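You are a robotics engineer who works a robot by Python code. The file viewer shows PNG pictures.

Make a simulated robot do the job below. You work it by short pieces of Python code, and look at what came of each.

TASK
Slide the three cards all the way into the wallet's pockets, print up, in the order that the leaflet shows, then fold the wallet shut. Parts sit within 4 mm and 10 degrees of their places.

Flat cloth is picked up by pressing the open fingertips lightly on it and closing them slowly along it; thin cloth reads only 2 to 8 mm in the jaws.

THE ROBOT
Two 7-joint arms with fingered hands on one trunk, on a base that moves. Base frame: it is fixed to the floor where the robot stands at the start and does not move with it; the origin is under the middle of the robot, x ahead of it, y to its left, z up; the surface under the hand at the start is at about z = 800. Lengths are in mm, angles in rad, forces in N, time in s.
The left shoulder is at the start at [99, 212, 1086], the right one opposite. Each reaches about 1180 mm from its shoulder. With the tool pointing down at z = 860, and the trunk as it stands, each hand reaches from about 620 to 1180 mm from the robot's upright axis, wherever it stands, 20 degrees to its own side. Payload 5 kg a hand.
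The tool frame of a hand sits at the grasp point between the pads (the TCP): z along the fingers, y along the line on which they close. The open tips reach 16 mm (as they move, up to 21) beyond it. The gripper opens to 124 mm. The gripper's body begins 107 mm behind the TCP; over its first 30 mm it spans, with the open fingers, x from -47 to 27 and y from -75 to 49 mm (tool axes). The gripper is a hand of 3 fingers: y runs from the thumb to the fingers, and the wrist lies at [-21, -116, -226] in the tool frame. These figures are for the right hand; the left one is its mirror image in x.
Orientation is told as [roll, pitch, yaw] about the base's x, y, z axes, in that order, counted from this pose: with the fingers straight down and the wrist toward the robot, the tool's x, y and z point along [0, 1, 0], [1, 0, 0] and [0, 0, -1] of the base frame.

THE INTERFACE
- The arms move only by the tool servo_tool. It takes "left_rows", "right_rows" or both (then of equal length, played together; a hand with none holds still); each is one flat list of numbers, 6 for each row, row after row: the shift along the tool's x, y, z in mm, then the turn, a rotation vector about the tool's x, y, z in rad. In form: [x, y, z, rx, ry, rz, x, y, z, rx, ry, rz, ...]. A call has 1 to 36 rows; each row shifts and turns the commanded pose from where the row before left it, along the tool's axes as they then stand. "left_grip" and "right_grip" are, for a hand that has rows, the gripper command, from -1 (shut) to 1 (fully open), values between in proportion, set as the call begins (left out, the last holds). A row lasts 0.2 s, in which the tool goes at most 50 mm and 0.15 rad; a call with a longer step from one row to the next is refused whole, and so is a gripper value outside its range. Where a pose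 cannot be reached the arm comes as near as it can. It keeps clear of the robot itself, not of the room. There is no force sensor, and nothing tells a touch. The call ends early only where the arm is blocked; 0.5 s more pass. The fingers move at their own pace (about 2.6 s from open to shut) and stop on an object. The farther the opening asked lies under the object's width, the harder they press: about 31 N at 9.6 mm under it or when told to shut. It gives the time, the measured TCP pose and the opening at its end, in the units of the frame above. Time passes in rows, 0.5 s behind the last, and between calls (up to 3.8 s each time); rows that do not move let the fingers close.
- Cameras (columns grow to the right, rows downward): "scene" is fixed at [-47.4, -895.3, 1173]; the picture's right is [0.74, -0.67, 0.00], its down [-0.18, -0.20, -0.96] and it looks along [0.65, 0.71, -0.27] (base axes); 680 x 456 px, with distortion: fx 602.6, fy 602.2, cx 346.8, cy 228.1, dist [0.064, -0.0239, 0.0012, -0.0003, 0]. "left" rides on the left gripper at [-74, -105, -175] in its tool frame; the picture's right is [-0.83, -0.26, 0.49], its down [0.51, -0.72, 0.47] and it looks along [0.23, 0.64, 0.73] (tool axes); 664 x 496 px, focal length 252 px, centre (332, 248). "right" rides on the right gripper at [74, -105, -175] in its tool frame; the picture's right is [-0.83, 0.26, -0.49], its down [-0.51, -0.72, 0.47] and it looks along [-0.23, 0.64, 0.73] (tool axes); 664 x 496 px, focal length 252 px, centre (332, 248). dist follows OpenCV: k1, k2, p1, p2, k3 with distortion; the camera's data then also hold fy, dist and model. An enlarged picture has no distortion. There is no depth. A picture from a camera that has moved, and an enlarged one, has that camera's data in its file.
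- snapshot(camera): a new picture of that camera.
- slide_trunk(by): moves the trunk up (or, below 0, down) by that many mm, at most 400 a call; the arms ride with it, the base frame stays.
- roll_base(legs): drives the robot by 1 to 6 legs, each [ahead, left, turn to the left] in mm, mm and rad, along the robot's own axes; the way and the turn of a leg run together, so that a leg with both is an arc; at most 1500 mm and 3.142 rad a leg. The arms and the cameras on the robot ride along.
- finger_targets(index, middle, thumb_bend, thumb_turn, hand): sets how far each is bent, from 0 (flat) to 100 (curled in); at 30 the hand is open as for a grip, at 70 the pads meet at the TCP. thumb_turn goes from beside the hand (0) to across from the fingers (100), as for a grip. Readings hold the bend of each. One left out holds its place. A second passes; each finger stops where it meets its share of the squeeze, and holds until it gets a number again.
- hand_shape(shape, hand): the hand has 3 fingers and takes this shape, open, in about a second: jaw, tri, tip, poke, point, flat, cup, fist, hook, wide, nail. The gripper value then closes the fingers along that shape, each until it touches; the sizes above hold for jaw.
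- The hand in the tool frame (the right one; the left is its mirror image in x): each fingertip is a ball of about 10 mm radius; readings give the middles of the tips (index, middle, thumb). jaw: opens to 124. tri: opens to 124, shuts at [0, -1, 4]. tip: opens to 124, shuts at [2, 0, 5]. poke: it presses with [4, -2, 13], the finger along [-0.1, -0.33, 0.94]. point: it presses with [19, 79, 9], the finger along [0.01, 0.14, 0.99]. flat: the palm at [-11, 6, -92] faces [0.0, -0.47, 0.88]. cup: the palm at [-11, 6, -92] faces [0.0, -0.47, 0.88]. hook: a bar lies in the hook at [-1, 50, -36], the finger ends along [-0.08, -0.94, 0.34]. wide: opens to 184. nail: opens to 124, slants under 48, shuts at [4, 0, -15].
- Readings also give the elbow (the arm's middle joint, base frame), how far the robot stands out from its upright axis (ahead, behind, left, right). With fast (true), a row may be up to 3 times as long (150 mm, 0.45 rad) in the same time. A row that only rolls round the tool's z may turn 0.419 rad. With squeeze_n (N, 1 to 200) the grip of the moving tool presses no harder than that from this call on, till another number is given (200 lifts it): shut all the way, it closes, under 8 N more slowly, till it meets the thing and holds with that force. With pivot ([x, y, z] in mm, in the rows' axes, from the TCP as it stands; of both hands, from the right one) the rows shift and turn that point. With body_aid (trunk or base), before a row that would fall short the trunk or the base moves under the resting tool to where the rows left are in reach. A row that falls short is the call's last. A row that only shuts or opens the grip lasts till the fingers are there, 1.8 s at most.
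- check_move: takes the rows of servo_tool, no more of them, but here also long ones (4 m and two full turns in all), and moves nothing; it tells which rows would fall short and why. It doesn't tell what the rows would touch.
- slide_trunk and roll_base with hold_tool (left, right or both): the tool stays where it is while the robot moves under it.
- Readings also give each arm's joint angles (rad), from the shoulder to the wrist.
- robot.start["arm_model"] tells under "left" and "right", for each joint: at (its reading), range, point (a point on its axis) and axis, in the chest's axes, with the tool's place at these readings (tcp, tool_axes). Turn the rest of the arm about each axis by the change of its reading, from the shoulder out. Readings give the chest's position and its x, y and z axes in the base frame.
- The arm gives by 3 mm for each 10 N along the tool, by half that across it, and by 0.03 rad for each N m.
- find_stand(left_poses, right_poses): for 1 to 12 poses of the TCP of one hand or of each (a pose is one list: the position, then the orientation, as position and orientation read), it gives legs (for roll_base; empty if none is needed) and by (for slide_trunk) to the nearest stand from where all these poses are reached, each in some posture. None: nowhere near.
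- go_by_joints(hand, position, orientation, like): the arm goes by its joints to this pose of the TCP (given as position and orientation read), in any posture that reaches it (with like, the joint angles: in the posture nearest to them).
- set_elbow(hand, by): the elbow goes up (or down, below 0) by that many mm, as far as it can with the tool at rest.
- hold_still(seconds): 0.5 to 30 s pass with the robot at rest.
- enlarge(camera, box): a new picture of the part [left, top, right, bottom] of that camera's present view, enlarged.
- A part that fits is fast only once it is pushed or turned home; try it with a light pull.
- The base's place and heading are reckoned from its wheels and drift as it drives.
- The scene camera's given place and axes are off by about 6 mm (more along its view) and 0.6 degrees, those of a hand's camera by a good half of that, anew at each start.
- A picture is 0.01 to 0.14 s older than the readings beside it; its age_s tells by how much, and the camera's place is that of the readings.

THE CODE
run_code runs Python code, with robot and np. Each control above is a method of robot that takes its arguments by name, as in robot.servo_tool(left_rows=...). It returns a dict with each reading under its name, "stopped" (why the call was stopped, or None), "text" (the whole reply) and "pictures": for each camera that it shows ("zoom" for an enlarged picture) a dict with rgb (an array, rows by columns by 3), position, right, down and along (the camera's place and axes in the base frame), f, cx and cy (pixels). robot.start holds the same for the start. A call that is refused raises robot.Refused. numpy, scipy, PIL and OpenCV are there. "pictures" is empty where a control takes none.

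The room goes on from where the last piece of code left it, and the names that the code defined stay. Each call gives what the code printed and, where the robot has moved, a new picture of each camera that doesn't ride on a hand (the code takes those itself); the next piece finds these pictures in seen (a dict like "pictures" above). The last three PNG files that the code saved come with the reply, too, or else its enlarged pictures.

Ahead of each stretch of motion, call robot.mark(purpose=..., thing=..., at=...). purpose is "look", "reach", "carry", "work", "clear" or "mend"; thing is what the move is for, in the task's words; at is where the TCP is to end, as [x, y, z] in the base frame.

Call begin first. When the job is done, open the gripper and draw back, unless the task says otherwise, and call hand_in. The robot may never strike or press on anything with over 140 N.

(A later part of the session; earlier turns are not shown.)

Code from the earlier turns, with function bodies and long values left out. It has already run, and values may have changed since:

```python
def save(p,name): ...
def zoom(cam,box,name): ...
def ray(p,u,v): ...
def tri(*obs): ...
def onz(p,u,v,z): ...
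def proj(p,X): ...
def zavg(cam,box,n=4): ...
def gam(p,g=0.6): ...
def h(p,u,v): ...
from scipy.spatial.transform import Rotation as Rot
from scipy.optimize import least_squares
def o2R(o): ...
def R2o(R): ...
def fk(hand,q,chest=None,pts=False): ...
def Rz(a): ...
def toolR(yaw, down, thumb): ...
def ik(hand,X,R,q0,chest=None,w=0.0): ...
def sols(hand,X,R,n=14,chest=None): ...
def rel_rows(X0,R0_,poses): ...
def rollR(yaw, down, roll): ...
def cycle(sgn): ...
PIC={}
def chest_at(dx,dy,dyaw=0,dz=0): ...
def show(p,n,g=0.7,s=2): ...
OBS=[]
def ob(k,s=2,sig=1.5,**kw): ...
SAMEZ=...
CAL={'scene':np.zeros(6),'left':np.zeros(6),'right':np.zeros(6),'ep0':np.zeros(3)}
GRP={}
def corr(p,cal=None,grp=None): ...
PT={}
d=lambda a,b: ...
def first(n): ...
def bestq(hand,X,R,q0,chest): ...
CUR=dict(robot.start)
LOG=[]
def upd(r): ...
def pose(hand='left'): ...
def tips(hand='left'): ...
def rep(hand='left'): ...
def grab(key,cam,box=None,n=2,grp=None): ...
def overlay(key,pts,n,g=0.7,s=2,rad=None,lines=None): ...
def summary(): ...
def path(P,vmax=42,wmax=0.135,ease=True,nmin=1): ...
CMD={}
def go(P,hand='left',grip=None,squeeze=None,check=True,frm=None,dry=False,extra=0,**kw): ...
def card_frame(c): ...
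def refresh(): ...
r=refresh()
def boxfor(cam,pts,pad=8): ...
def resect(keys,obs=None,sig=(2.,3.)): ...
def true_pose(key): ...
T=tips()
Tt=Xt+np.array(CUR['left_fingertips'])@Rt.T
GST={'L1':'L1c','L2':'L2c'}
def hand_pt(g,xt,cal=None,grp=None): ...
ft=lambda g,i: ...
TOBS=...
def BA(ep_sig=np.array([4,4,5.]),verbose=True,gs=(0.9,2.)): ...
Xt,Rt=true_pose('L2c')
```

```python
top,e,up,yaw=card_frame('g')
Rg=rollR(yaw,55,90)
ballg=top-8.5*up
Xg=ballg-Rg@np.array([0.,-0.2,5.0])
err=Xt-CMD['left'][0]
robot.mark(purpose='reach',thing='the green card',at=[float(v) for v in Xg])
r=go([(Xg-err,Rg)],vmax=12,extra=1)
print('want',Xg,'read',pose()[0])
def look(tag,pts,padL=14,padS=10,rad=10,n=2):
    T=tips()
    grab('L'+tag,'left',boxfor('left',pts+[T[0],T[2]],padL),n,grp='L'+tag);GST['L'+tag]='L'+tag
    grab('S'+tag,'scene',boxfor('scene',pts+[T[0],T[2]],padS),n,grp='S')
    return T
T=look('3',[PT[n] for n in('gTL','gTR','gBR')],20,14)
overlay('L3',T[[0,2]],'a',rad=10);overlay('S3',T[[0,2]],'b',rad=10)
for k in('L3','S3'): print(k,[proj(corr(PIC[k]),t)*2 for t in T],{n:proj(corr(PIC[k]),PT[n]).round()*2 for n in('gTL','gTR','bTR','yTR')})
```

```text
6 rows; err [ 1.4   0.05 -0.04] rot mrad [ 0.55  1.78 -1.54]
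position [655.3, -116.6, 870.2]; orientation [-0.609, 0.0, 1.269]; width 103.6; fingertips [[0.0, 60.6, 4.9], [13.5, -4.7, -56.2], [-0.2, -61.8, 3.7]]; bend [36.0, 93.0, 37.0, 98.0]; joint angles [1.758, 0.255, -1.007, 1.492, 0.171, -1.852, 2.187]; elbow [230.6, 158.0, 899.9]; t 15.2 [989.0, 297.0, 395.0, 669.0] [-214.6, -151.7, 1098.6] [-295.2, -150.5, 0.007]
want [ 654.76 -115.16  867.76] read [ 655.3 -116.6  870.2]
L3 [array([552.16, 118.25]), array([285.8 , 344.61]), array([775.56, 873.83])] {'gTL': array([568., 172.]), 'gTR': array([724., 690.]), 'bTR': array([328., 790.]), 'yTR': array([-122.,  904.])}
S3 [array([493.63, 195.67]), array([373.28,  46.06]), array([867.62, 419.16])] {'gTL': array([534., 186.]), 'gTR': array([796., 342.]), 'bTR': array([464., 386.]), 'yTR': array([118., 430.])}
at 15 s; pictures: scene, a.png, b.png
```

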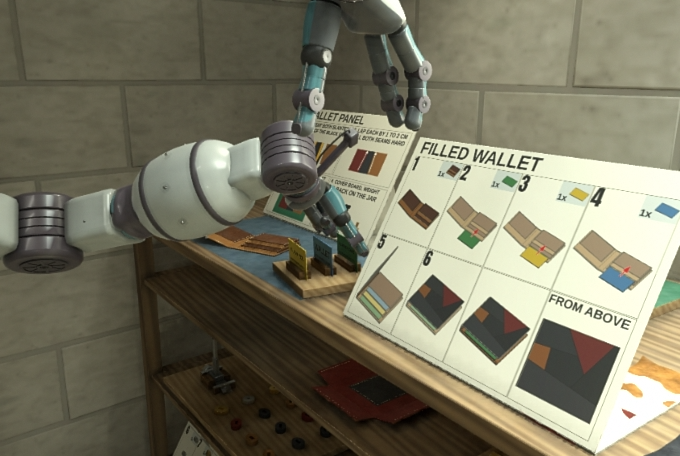

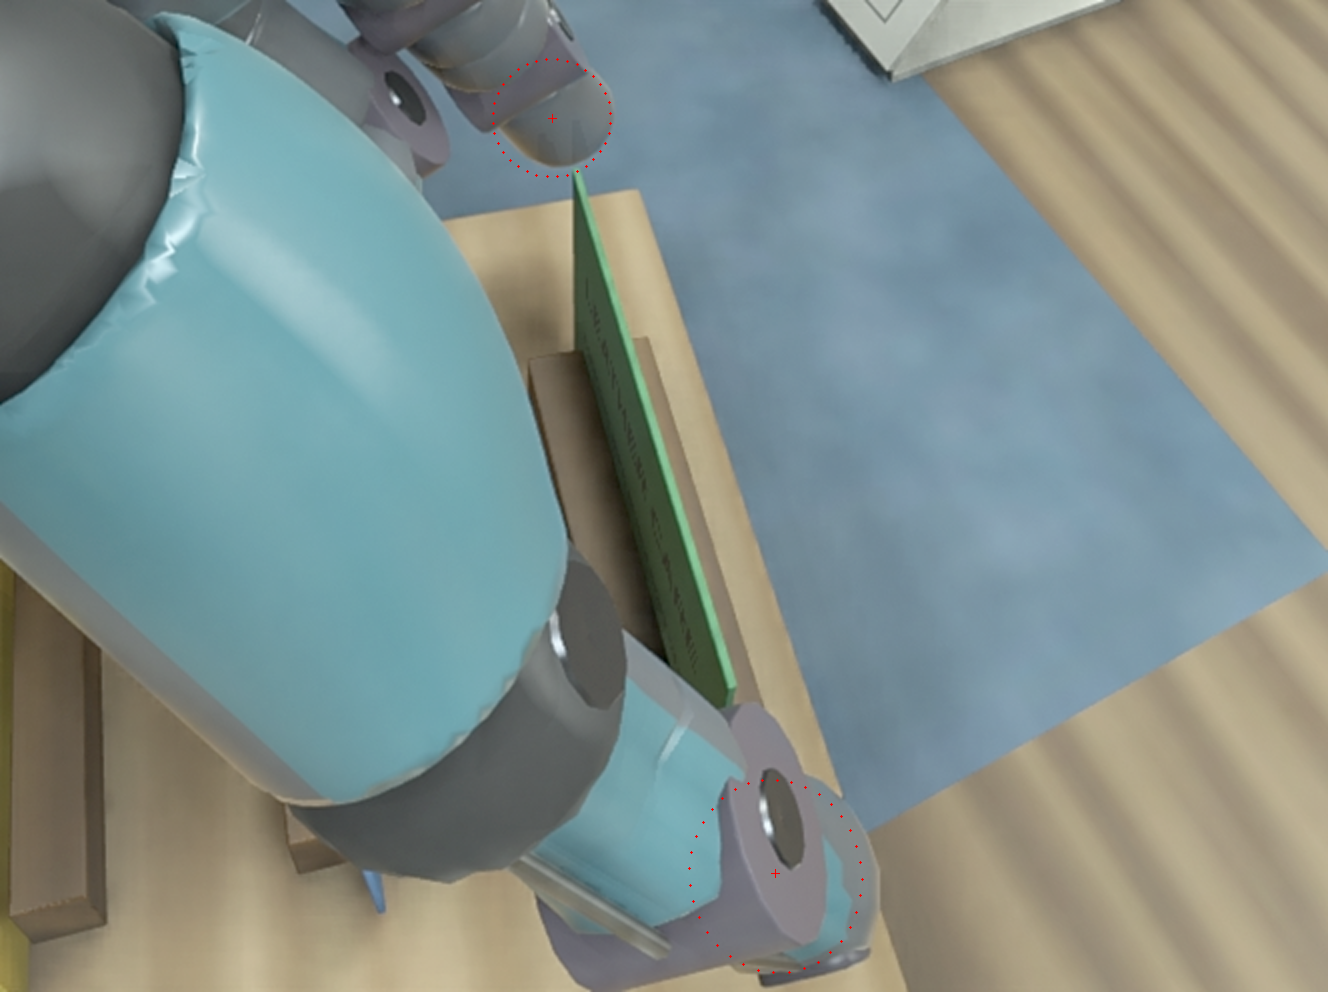

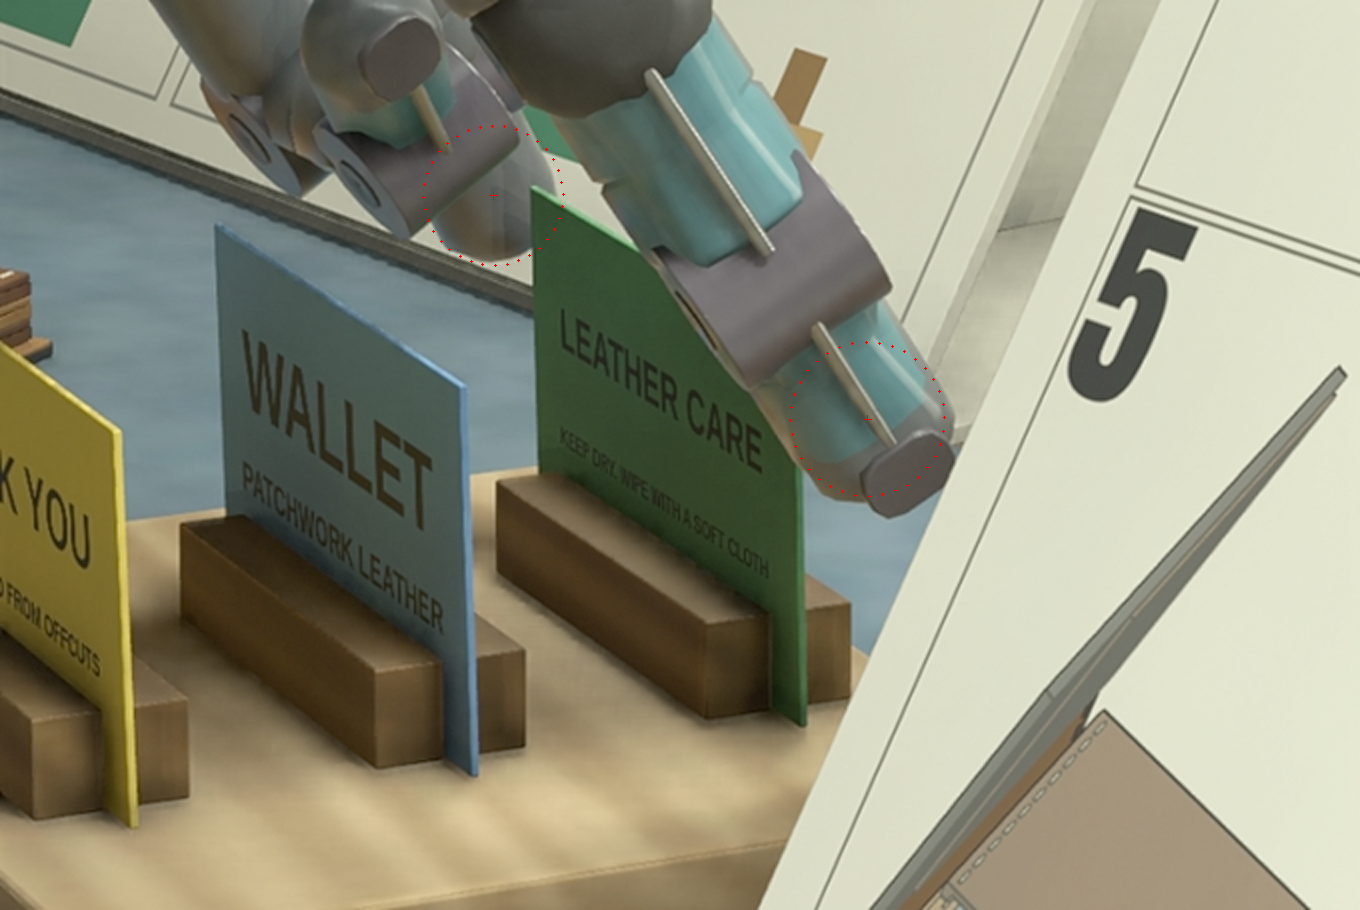

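```python
def camA(p):
    A=np.array([p['right'],p['down'],p['along']],float).T;U,_,Vt=np.linalg.svd(A);return U@Vt
PIC['L0']['state']=dict(robot.start)
for k in('L0','L1','L1c','L1t','L2c','L3'):
    p=PIC[k];X=np.array(p['state']['left_position']);R=o2R(p['state']['left_orientation'])
    print(k,p['position'],R.T@(p['position']-X),np.round(1000*(R.T@camA(p)).T.ravel(),1))
```

```text
L0 [ 594.6  174.1 1247.5] [ -74.6  -104.53 -174.7 ] [-829.9 -262.6  492.2  507.5 -721.9  470.5  231.7  640.2  732.4]
L1 [ 296.8   26.5 1248.1] [ -74.08 -103.45 -175.7 ] [-830.8 -260.   492.1  505.4 -722.7  471.4  233.1  640.4  731.8]
L1c [ 296.8   26.5 1248.1] [ -74.08 -103.45 -175.7 ] [-830.8 -260.3  492.   505.6 -722.7  471.3  232.9  640.3  732. ]
L1t [ 296.8   26.5 1248.1] [ -74.08 -103.45 -175.7 ] [-830.8 -260.3  492.   505.6 -722.7  471.3  232.9  640.3  732. ]
L2c [ 557.  -193.4 1073.2] [ -73.3  -105.52 -175.22] [-829.8 -264.5  491.4  508.4 -721.4  470.2  230.1  640.   733.1]
L3 [ 587.6 -205.6 1055.1] [ -74.45 -105.1  -173.5 ] [-830.5 -262.7  491.2  507.4 -720.6  472.4  229.9  641.6  731.8]
at 15 s; pictures: none, as the robot has not moved
```

```python
ks=('L0','L1c','L2c','L3')
OFF=np.mean([o2R(PIC[k]['state']['left_orientation']).T@(PIC[k]['position']-np.array(PIC[k]['state']['left_position'])) for k in ks],0)
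MM=Rot.from_matrix([o2R(PIC[k]['state']['left_orientation']).T@camA(PIC[k]) for k in ks]).mean().as_matrix()
def hand_pose(g,cal=None,grp=None):
    cal=cal or CAL;grp=GRP if grp is None else grp
    p=PIC[GST[g]];R=camA(p)@MM.T;X=np.array(p['position'])-R@OFF
    gg=grp.get(g)
    if gg is None: return X,R
    c=corr(p,cal,{})['position'];Q=Rot.from_rotvec(gg[3:]/1000).as_matrix()
    return c+gg[:3]+Q@(X-c),Q@R
def hand_pt(g,xt,cal=None,grp=None):
    X,R=hand_pose(g,cal,grp);return X+R@np.array(xt)
def balls(g): return np.array([hand_pt(g,ft(g,0)+CAL['tip'][:3]),hand_pt(g,ft(g,2)+CAL['tip'][3:])])
ob('L3',sig=2,gTL=(577,172),gTR=(731,686),k5L=(529,359),k2R=(99,895),r_fL=(638,190),bBR=(382,912),mat_fR=(1336,565))
OBS.pop()
TOBS+=[('L3','L3',0,560/2,114/2,1.),('L3','L3',2,792/2,876/2,2),('S3','L3',0,494/2,198/2,1.2),('S3','L3',2,873/2,425/2,1.5)]
BA();summary()
def in_card(c,X):
    top,e,up,yaw=card_frame(c);return (np.array(X)-top)@np.array([np.cross(e,up),e,up]).T
print(in_card('g',balls('L3')))
Xt,Rt=hand_pose('L3');print('true-cmd',Xt-CMD['left'][0],1000*Rot.from_matrix(Rt@CMD['left'][1].T).as_rotvec())
```

```text
rms 0.7763626182464026 [('L3', 'k2R', 4.2), ('S0w', 't_fL', 1.9), ('L1w', 'l_nL', 1.8), ('R1w', 'b_nR', 1.7), ('S0w', 'l_nR', 1.6), ('R1w', 'm_nR', 1.5)]
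{'scene': array([-0.35, -1.05, -0.12,  8.11, -3.53, -5.2 ]), 'left': array([ 1.06,  1.21,  1.13, -2.82, -0.83,  2.47]), 'right': array([ 1.94, -0.7 , -8.03, -5.14,  4.12,  0.25]), 'ep0': array([1.72, 0.64, 1.31]), 'tip': array([ 0.14,  0.58, -0.34, -0.14, -0.58,  0.5 ])}
{'L0': array([ 0.25,  0.07,  0.23,  0.17, -0.46,  0.39]), 'R0': array([-0.16, -0.04,  0.05,  0.78, -0.62,  0.1 ]), 'L1': array([-0.49, -0.1 , -0.26, -0.38,  0.12, -0.89]), 'R1': array([ 0.16, -0.03,  0.17, -1.26,  0.83, -0.59]), 'L2': array([ 0.67, -0.01, -0.65, -0.11, -0.45,  0.23]), 'L3': array([-0.4 ,  0.09,  0.4 , -0.33,  1.08,  0.26])}
tips [-0.58  0.01  1.37  0.13  1.08 -0.17 -0.68 -2.77  0.51  2.57  0.26  1.39 -0.16 -0.52 -0.25 -0.14 -1.59 -1.15 -0.34  1.13 -0.1   0.02 -0.56 -0.95
  0.77  0.07]
gTL [670.03 -75.61 872.14] | gTR [ 644.77 -156.91  872.21] | gBR [ 646.38 -157.5   818.57] | bTL [624.28 -61.37 872.22] | bTR [ 599.02 -142.79  872.26] | bBR [ 600.46 -143.25  818.57] | yTL [578.46 -47.11 872.19] | yTR [ 553.24 -128.68  872.27] | yBR [ 554.84 -128.95  818.57] | l_nL [608.7  163.2  806.09] | l_nR [638.11  72.18 806.05] | m_nL [620.87 167.05 809.95] | m_nR [650.38  76.21 809.85] | t_nL [633.39 170.76 813.97] | t_nR [662.67  80.19 813.88] | t_fL [682.58 187.18 813.9 ] | t_fR [711.99  96.21 813.91] | b_nL [591.88 163.29 802.26] | b_nR [623.87  64.45 802.19] | c_n [555.88 274.71 825.91] | c_f [647.08 304.22 825.77] | mat_fR [ 778.34 -175.28  799.8 ] | 
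card w 85.13111922617789 85.24055793520219 85.38482739787294 h 53.67120441781632 53.71539202567769 53.7236706477222
[[  1.    59.92  -6.14]
 [  1.16 -63.64  -5.68]]
true-cmd [ 1.87 -0.43 -0.4 ] [ 1.37  1.5  -1.38]
at 15 s; pictures: none, as the robot has not moved
```

```python
top,e,up,yaw=card_frame('g');nrm=np.cross(e,up)
X,R=CMD['left']
r=go([(X-2.0*nrm+1.6*e-2.3*up,R)],extra=1)
T=look('4',[PT[n] for n in('gTL','gTR','gBR')],20,14,n=1)
r=upd(robot.servo_tool(left_rows=[0]*6,left_grip=-1,squeeze_n=8));rep()
T=look('5',[PT[n] for n in('gTL','gTR','gBR')],20,14)
overlay('L4',[],'a');overlay('L5',balls('L5'),'b',rad=10);overlay('S5',balls('L5'),'c',rad=10)
print(in_card('g',balls('L4')),in_card('g',balls('L5')))
```

```text
2 rows; err [0.96 0.65 0.82] rot mrad [ 1.21  0.53 -1.54]
position [653.5, -113.9, 868.7]; orientation [-0.61, -0.001, 1.269]; width 103.6; fingertips [[0.0, 60.6, 4.9], [13.5, -4.7, -56.2], [-0.2, -61.8, 3.7]]; bend [36.0, 93.0, 37.0, 98.0]; joint angles [1.758, 0.265, -1.018, 1.499, 0.18, -1.848, 2.196]; elbow [230.4, 159.7, 902.3]; t 15.8 [988.0, 297.0, 399.0, 669.0] [-214.8, -151.5, 1099.1] [-295.2, -150.5, 0.007]
position [653.1, -113.7, 868.9]; orientation [-0.61, -0.001, 1.269]; width 65.4; fingertips [[-0.4, 42.0, 4.6], [11.1, -5.0, -63.2], [-0.6, -41.1, 3.7]]; bend [48.0, 96.0, 49.0, 100.0]; joint angles [1.758, 0.265, -1.018, 1.501, 0.18, -1.85, 2.196]; elbow [230.4, 159.7, 902.3]; t 17.5 [982.0, 297.0, 399.0, 669.0] [-215.0, -151.5, 1099.1] [-295.2, -150.5, 0.007]
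[[ -0.93  62.33 -10.06]
 [ -0.75 -61.23  -9.65]] [[ -1.11  43.74  -9.46]
 [ -0.75 -40.52  -9.23]]
at 18 s; pictures: scene, a.png, b.png, c.png
```

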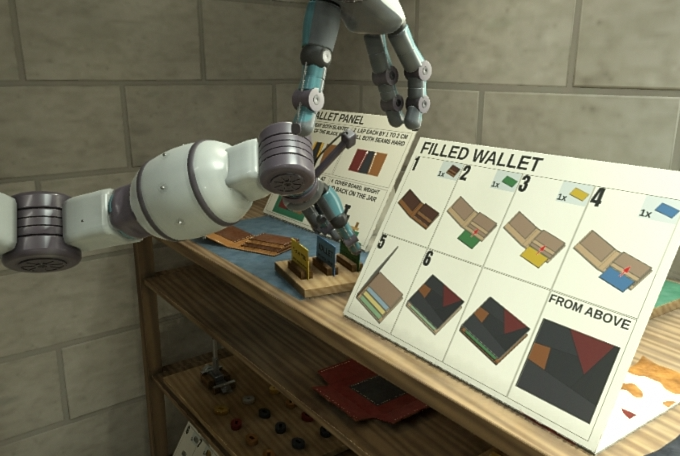

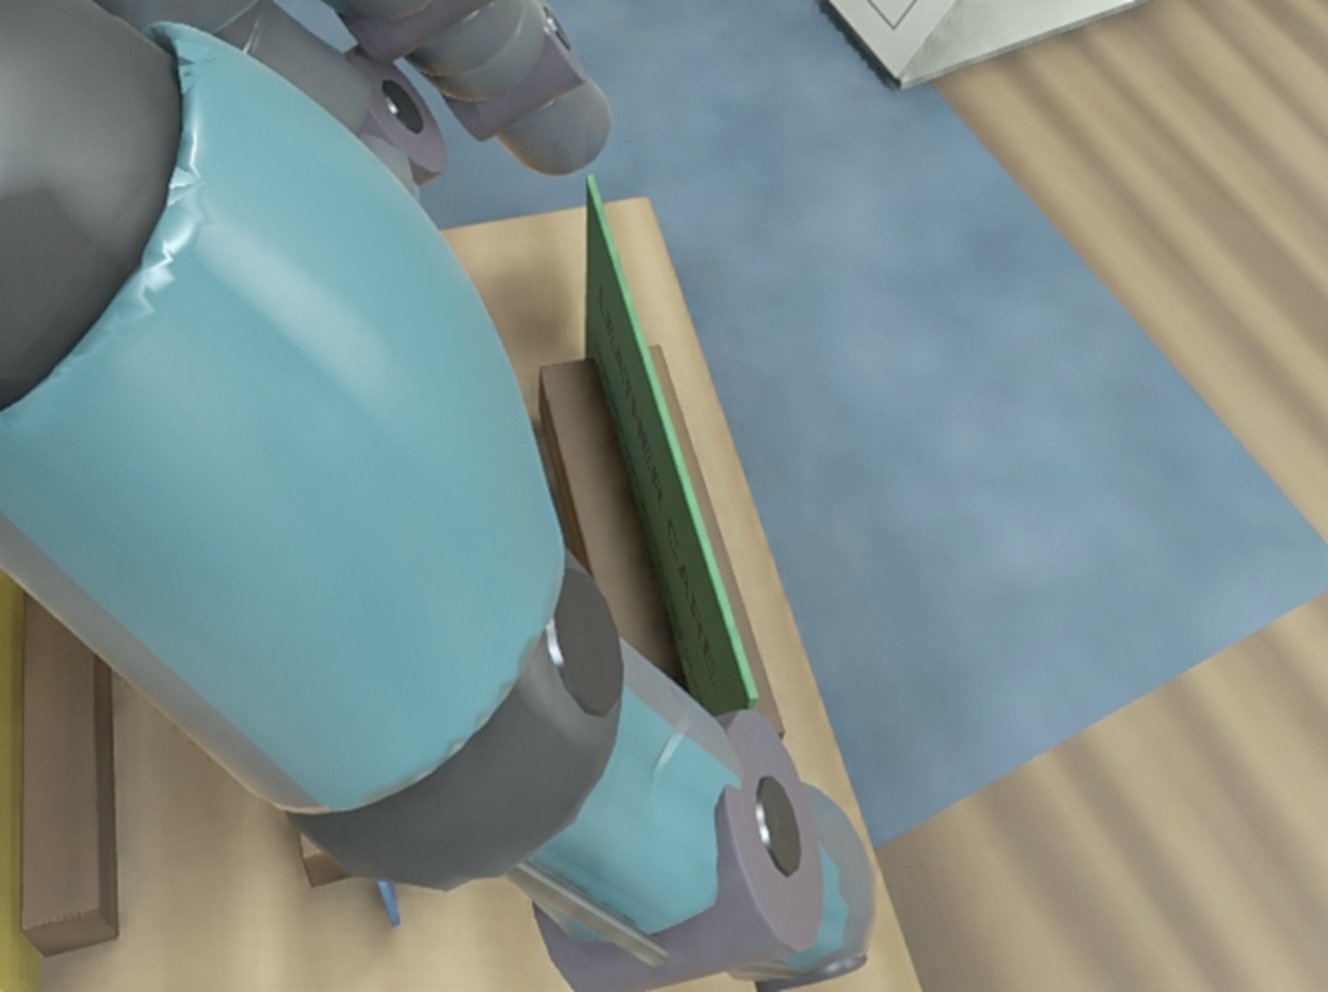

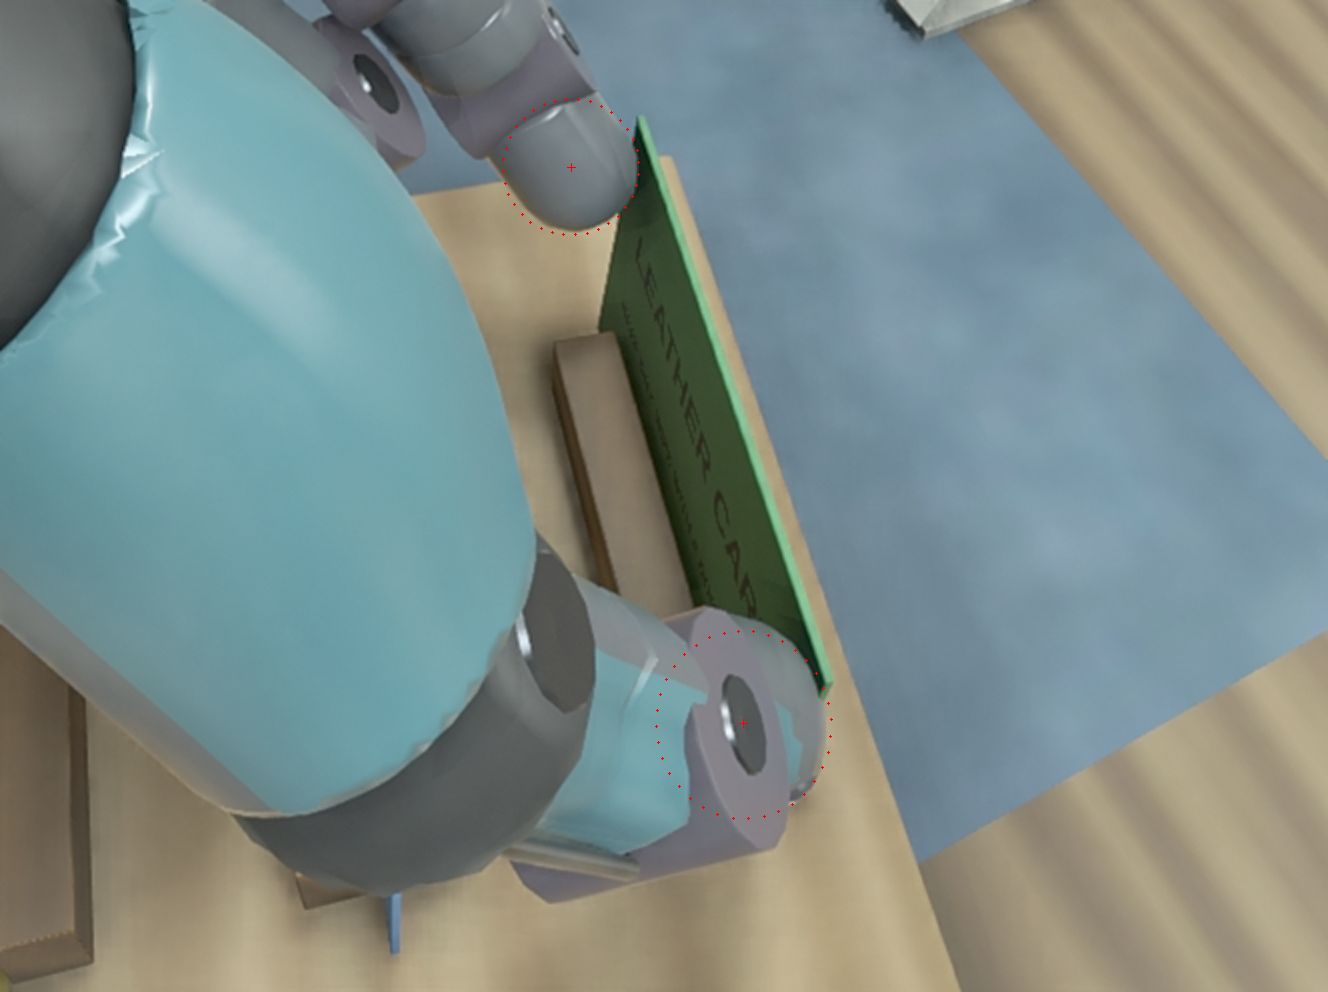

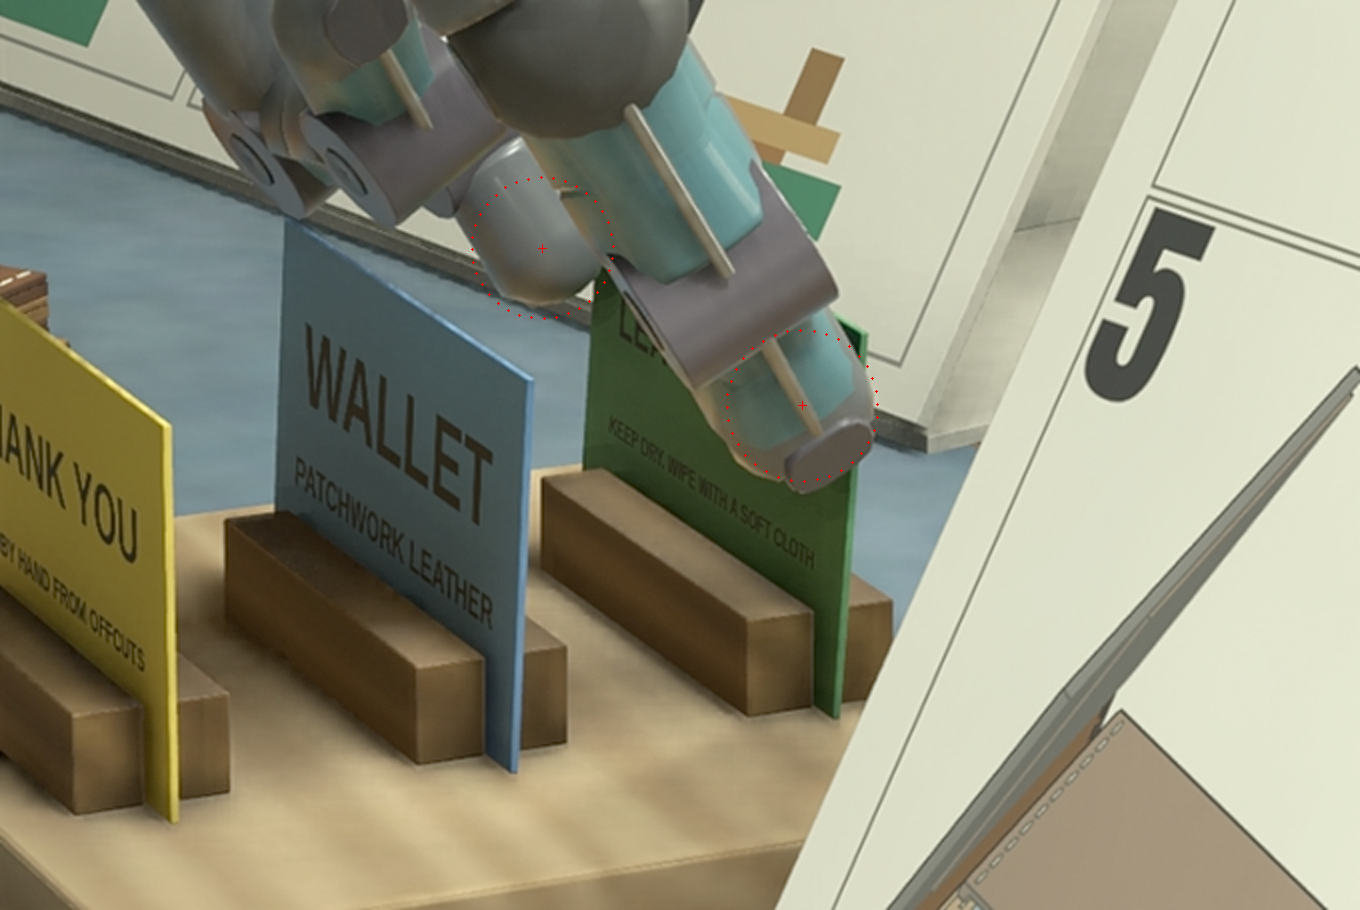

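```python
grab('S5c','scene',[262,222,375,298],2,grp='S');show(PIC['S5c'],'a');show(PIC['S0c'],'b')
print(LOG[-1]['text'])
```

```text
time_s: 17.5
left_position: [653.1, -113.7, 868.9]
left_orientation: [-0.61, -0.001, 1.269]
left_width: 65.4
left_shape: tip
left_bend: [48.0, 96.0, 49.0, 100.0]
left_fingertips: [[-0.4, 42.0, 4.6], [11.1, -5.0, -63.2], [-0.6, -41.1, 3.7]]
left_joint angles: [1.758, 0.265, -1.018, 1.501, 0.18, -1.85, 2.196]
left_elbow: [230.4, 159.7, 902.3]
right_position: [398.7, -417.9, 1118.2]
right_orientation: [-0.001, 0.001, 0.006]
right_width: 123.5
right_shape: jaw
right_bend: [30.0, 30.0, 30.0, 97.0]
right_fingertips: [[8.1, 70.7, 3.4], [-15.4, 72.3, 5.5], [0.0, -72.6, 1.8]]
right_joint angles: [0.272, 2.244, 0.641, 2.023, 1.707, -1.012, 0.923]
right_elbow: [-58.4, -720.4, 1370.0]
left joints allow a turn about the tool's z of: [6.283, -0.873]
trunk travel left (down, up): [-275.0, 289.0]
robot x, y, heading: [-295.2, -150.5, 0.007]
stands out: [982.0, 297.0, 399.0, 669.0]
chest position: [-215.0, -151.5, 1099.1]
chest axes: [[0.8077, 0.0057, -0.5895], [-0.0071, 1.0, -0.0001], [0.5895, 0.0042, 0.8077]]
at 18 s; pictures: a.png, b.png
```

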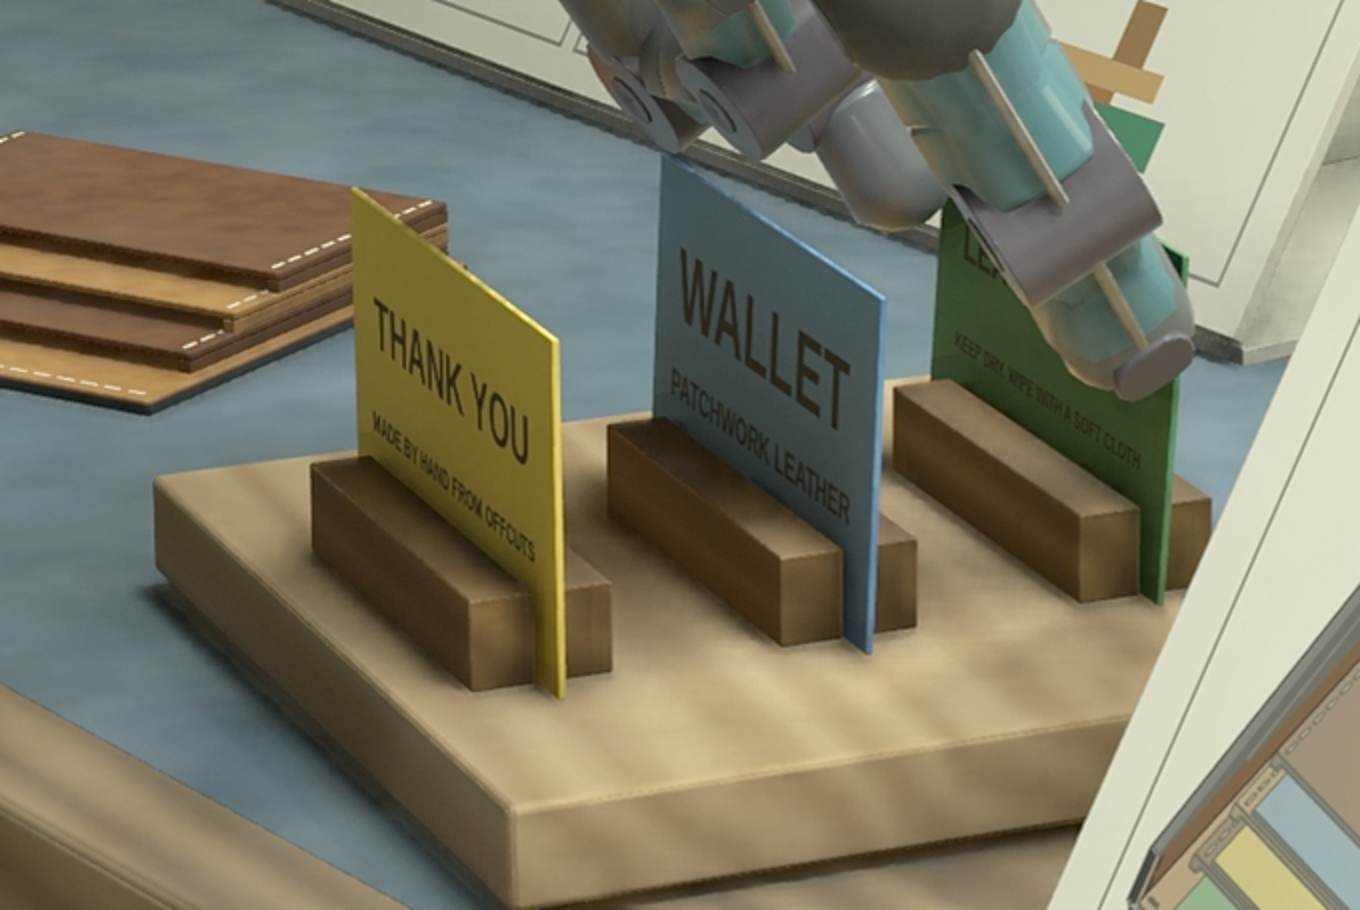

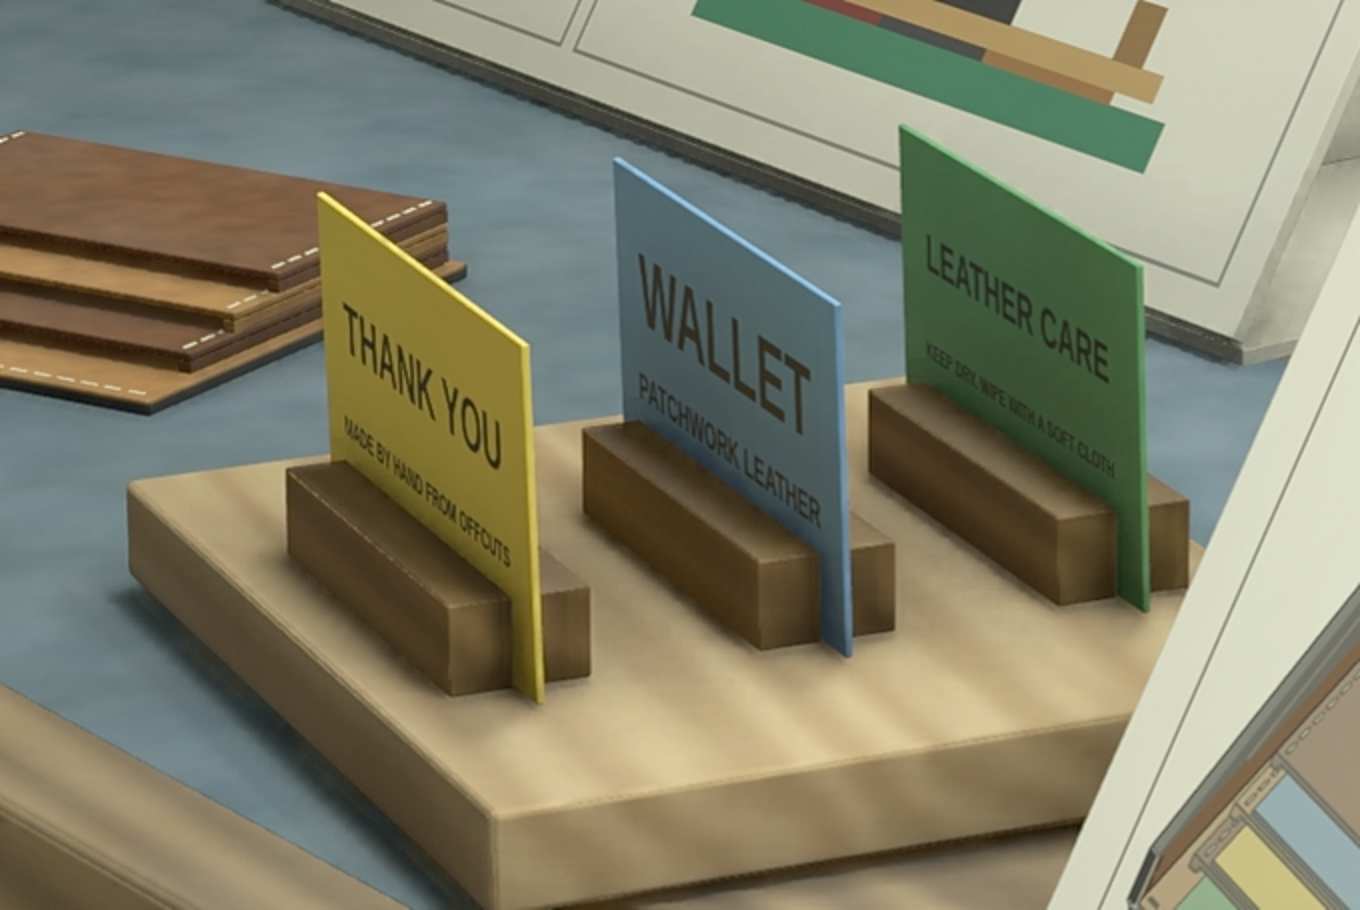

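```python
ob('L4',sig=2,gTL=(591,177),gTR=(753,703),k5L=(540,369),r_fL=(648,198),bBR=(395,924),k1R=(22,927))
resect(['L4']);print('before closing',in_card('g',balls('L4')))
OBS[:]=[o for o in OBS if o[0]!='L4']
robot.mark(purpose='mend',thing='the green card',at=[653,-114,869])
r=upd(robot.servo_tool(left_rows=[0]*6,left_grip=0.6));rep()
T=look('6',[PT[n] for n in('gTL','gTR','gBR')],24,14)
grab('S6c','scene',[262,222,375,298],2,grp='S')
overlay('L6',balls('L6'),'a',rad=10);show(PIC['S6c'],'b')
```

```text
resect [ -2.13  -1.77  16.25 -11.53  16.38  -6.2 ] res 18.397619316712564
before closing [[ -3.3   56.76   3.17]
 [ -3.82 -66.78   5.56]]
position [653.7, -113.8, 868.5]; orientation [-0.61, -0.001, 1.269]; width 100.2; fingertips [[0.2, 59.1, 4.8], [12.7, -4.5, -57.1], [0.6, -60.8, 4.0]]; bend [37.0, 93.0, 37.0, 99.0]; joint angles [1.758, 0.264, -1.018, 1.499, 0.18, -1.848, 2.196]; elbow [230.4, 159.7, 902.3]; t 18.8 [987.0, 297.0, 399.0, 669.0] [-214.7, -151.6, 1099.1] [-295.1, -150.5, 0.007]
at 19 s; pictures: scene, a.png, b.png
```

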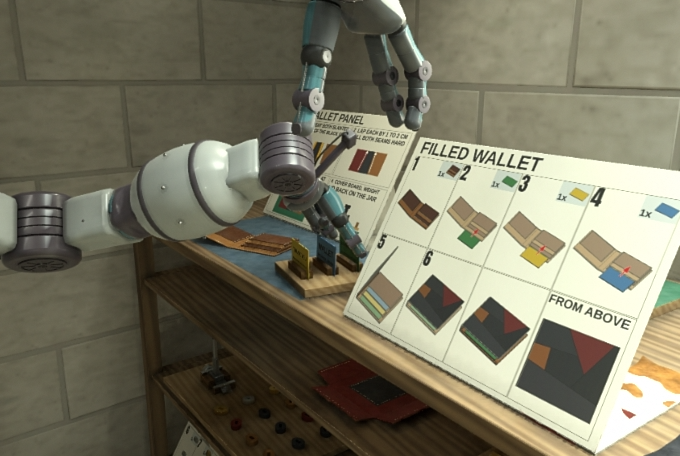

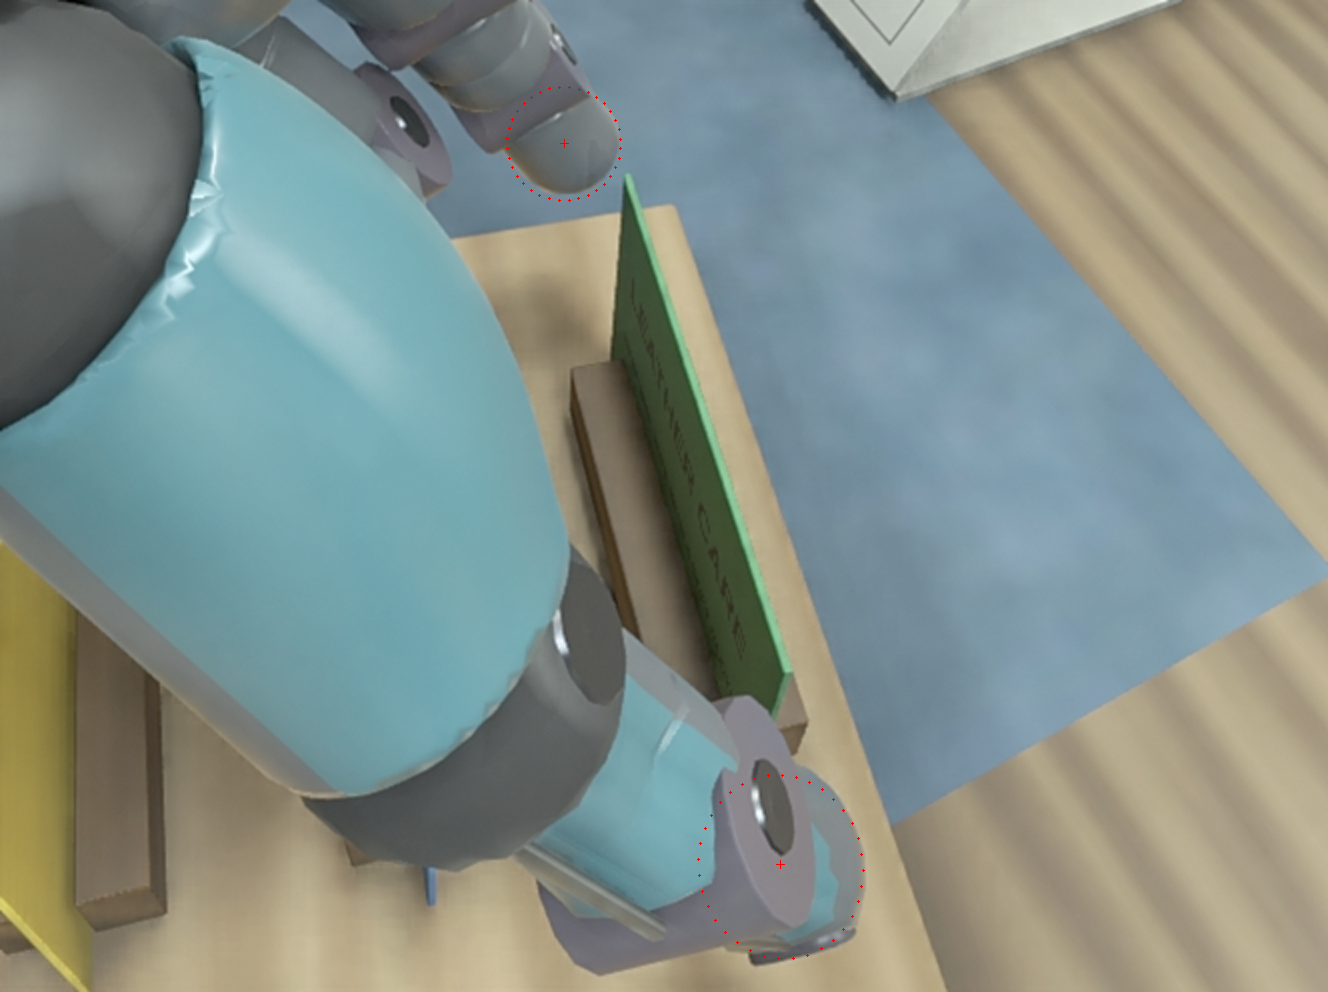

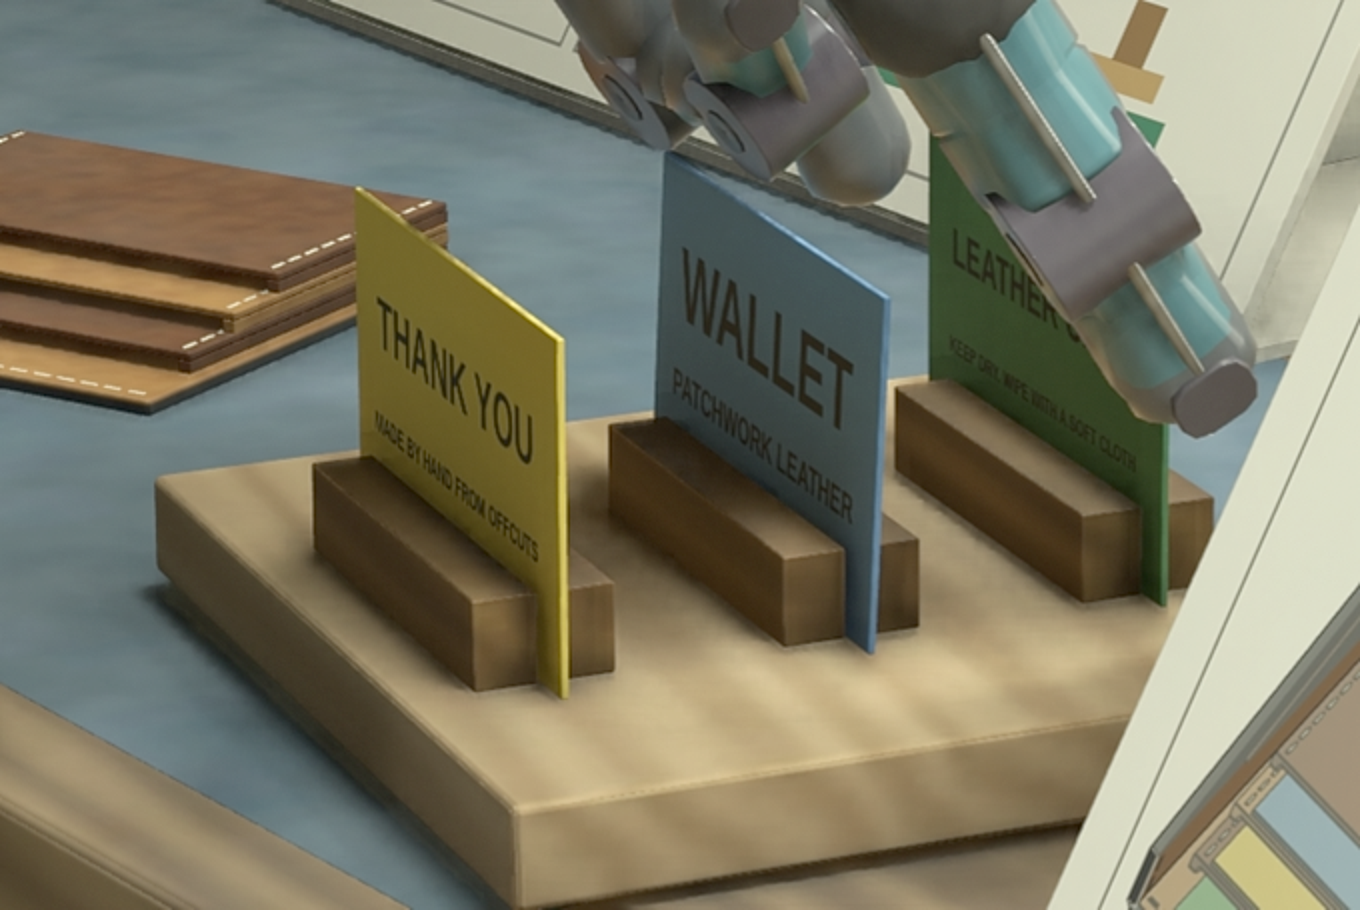

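```python
def oo(k,s=2,sig=2,**kw): return [(k,n,u/s,v/s,sig/s) for n,(u,v) in kw.items()]
resect(None,oo('L4',gTL=(591,177),gTR=(753,703),k5L=(540,369),r_fL=(648,198),bBR=(395,924)),sig=(0.7,2));print('before closing',in_card('g',balls('L4')))
PT_old={k:v.copy() for k,v in PT.items()}
# rack shift from the scene picture
rk=['k1L','k1R','k2R','k3L','k3R','k4R','k5L','k5R','k6R','r_nR','r_nL','r_fL','r_fR']
def fit_planar(names,obs,base):
    c=np.mean([base[n] for n in names],0)
    mv=lambda x,P:Rz(x[2])@(P-c)+c+[x[0],x[1],0]
    s=least_squares(lambda x:np.concatenate([(proj(corr(PIC[k]),mv(x,base[n]))-[u,v])/sg for k,n,u,v,sg in obs]),np.zeros(3))
    print('planar',s.x,'res',np.abs(s.fun).max());return {n:mv(s.x,base[n]) for n in names}
GRP['L6']=GRP['L4'].copy()*0.5
obs=oo('S6c',k1L=(313,464),k1R=(471,602),k2R=(613,582),k3L=(609,425),k3R=(783,558),k4R=(918,540),k5L=(895,386),k5R=(1082,515),k6R=(1213,496),r_nR=(516,811),r_nL=(156,479))+oo('L6',sig=4,k5L=(571,368),r_fL=(675,205),k2R=(151,888),k6R=(807,722))
PT.update(fit_planar(rk,obs,PT_old))
for n,uv in(('gTL',(628,175)),('gTR',(787,672))): PT[n]=onz(corr(PIC['L6']),uv[0]/2,uv[1]/2,PT_old[n][2])
PT['gBR']=onz(corr(PIC['S6c']),1165/2,604/2,PT_old['gBR'][2])
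print([PT[n]-PT_old[n] for n in('gTL','gTR','gBR','k5L','k5R')],d('gTL','gTR'));print('now',in_card('g',balls('L6')),card_frame('g'))
```

```text
resect [-0.02  0.13  0.88 -0.25 -0.63  1.76] res 1.9159879632516663
before closing [[ -1.12  62.51  -9.15]
 [ -0.72 -61.05  -8.75]]
planar [ 3.88 -1.19 -0.51] res 1.024665137217852
[array([ 5.88, -0.87,  0.  ]), array([ 5.23, -0.18,  0.  ]), array([4.22, 0.41, 0.  ]), array([ 4.14, -1.64,  0.  ]), array([ 3.55, -1.46,  0.  ])] 84.67571649467719
now [[ -6.88  59.81  -9.86]
 [ -5.66 -61.24 -10.1 ]] (array([ 662.96, -116.78,  872.17]), array([0.31, 0.95, 0.  ]), array([-0.01,  0.  ,  1.  ]), np.float64(-17.81186732159501))
at 19 s; pictures: none, as the robot has not moved
```

```python
top,e,up,yaw=card_frame('g');nrm=np.cross(e,up)
X,R=CMD['left']
Rn=Rz(-0.5)@R
r=go([(X+6.5*nrm+0.5*e+0.5*up,Rn)],vmax=4,extra=1,grip=0.47,squeeze=2)
T=look('7',[PT[n] for n in('gTL','gTR')],16,14)
overlay('L7',balls('L7'),'a',rad=10);overlay('S7',balls('L7'),'b',rad=10)
print(in_card('g',balls('L7')),{n:proj(corr(PIC['L7']),PT[n]).round(1)*2 for n in('gTL','gTR','k5L','r_fL')})
```

```text
3 rows; err [ 3.12  0.06 -1.14] rot mrad [-0.69  1.13 -0.82]
position [662.0, -116.0, 867.3]; orientation [-0.61, 0.001, 1.261]; width 92.0; fingertips [[0.1, 53.7, 5.1], [13.5, -3.9, -58.4], [-0.3, -55.3, 4.3]]; bend [41.0, 93.0, 40.0, 99.0]; joint angles [1.763, 0.258, -1.016, 1.478, 0.18, -1.829, 2.185]; elbow [233.1, 155.3, 903.0]; t 19.8 [993.0, 297.0, 396.0, 669.0] [-214.7, -151.7, 1099.1] [-295.2, -150.5, 0.007]
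[[ -0.51  54.11  -9.63]
 [  0.28 -56.04  -9.47]] {'gTL': array([554.2, 132. ]), 'gTR': array([741.4, 736.6]), 'k5L': array([490.2, 366.6]), 'r_fL': array([618.8, 164.4])}
at 20 s; pictures: scene, a.png, b.png
```

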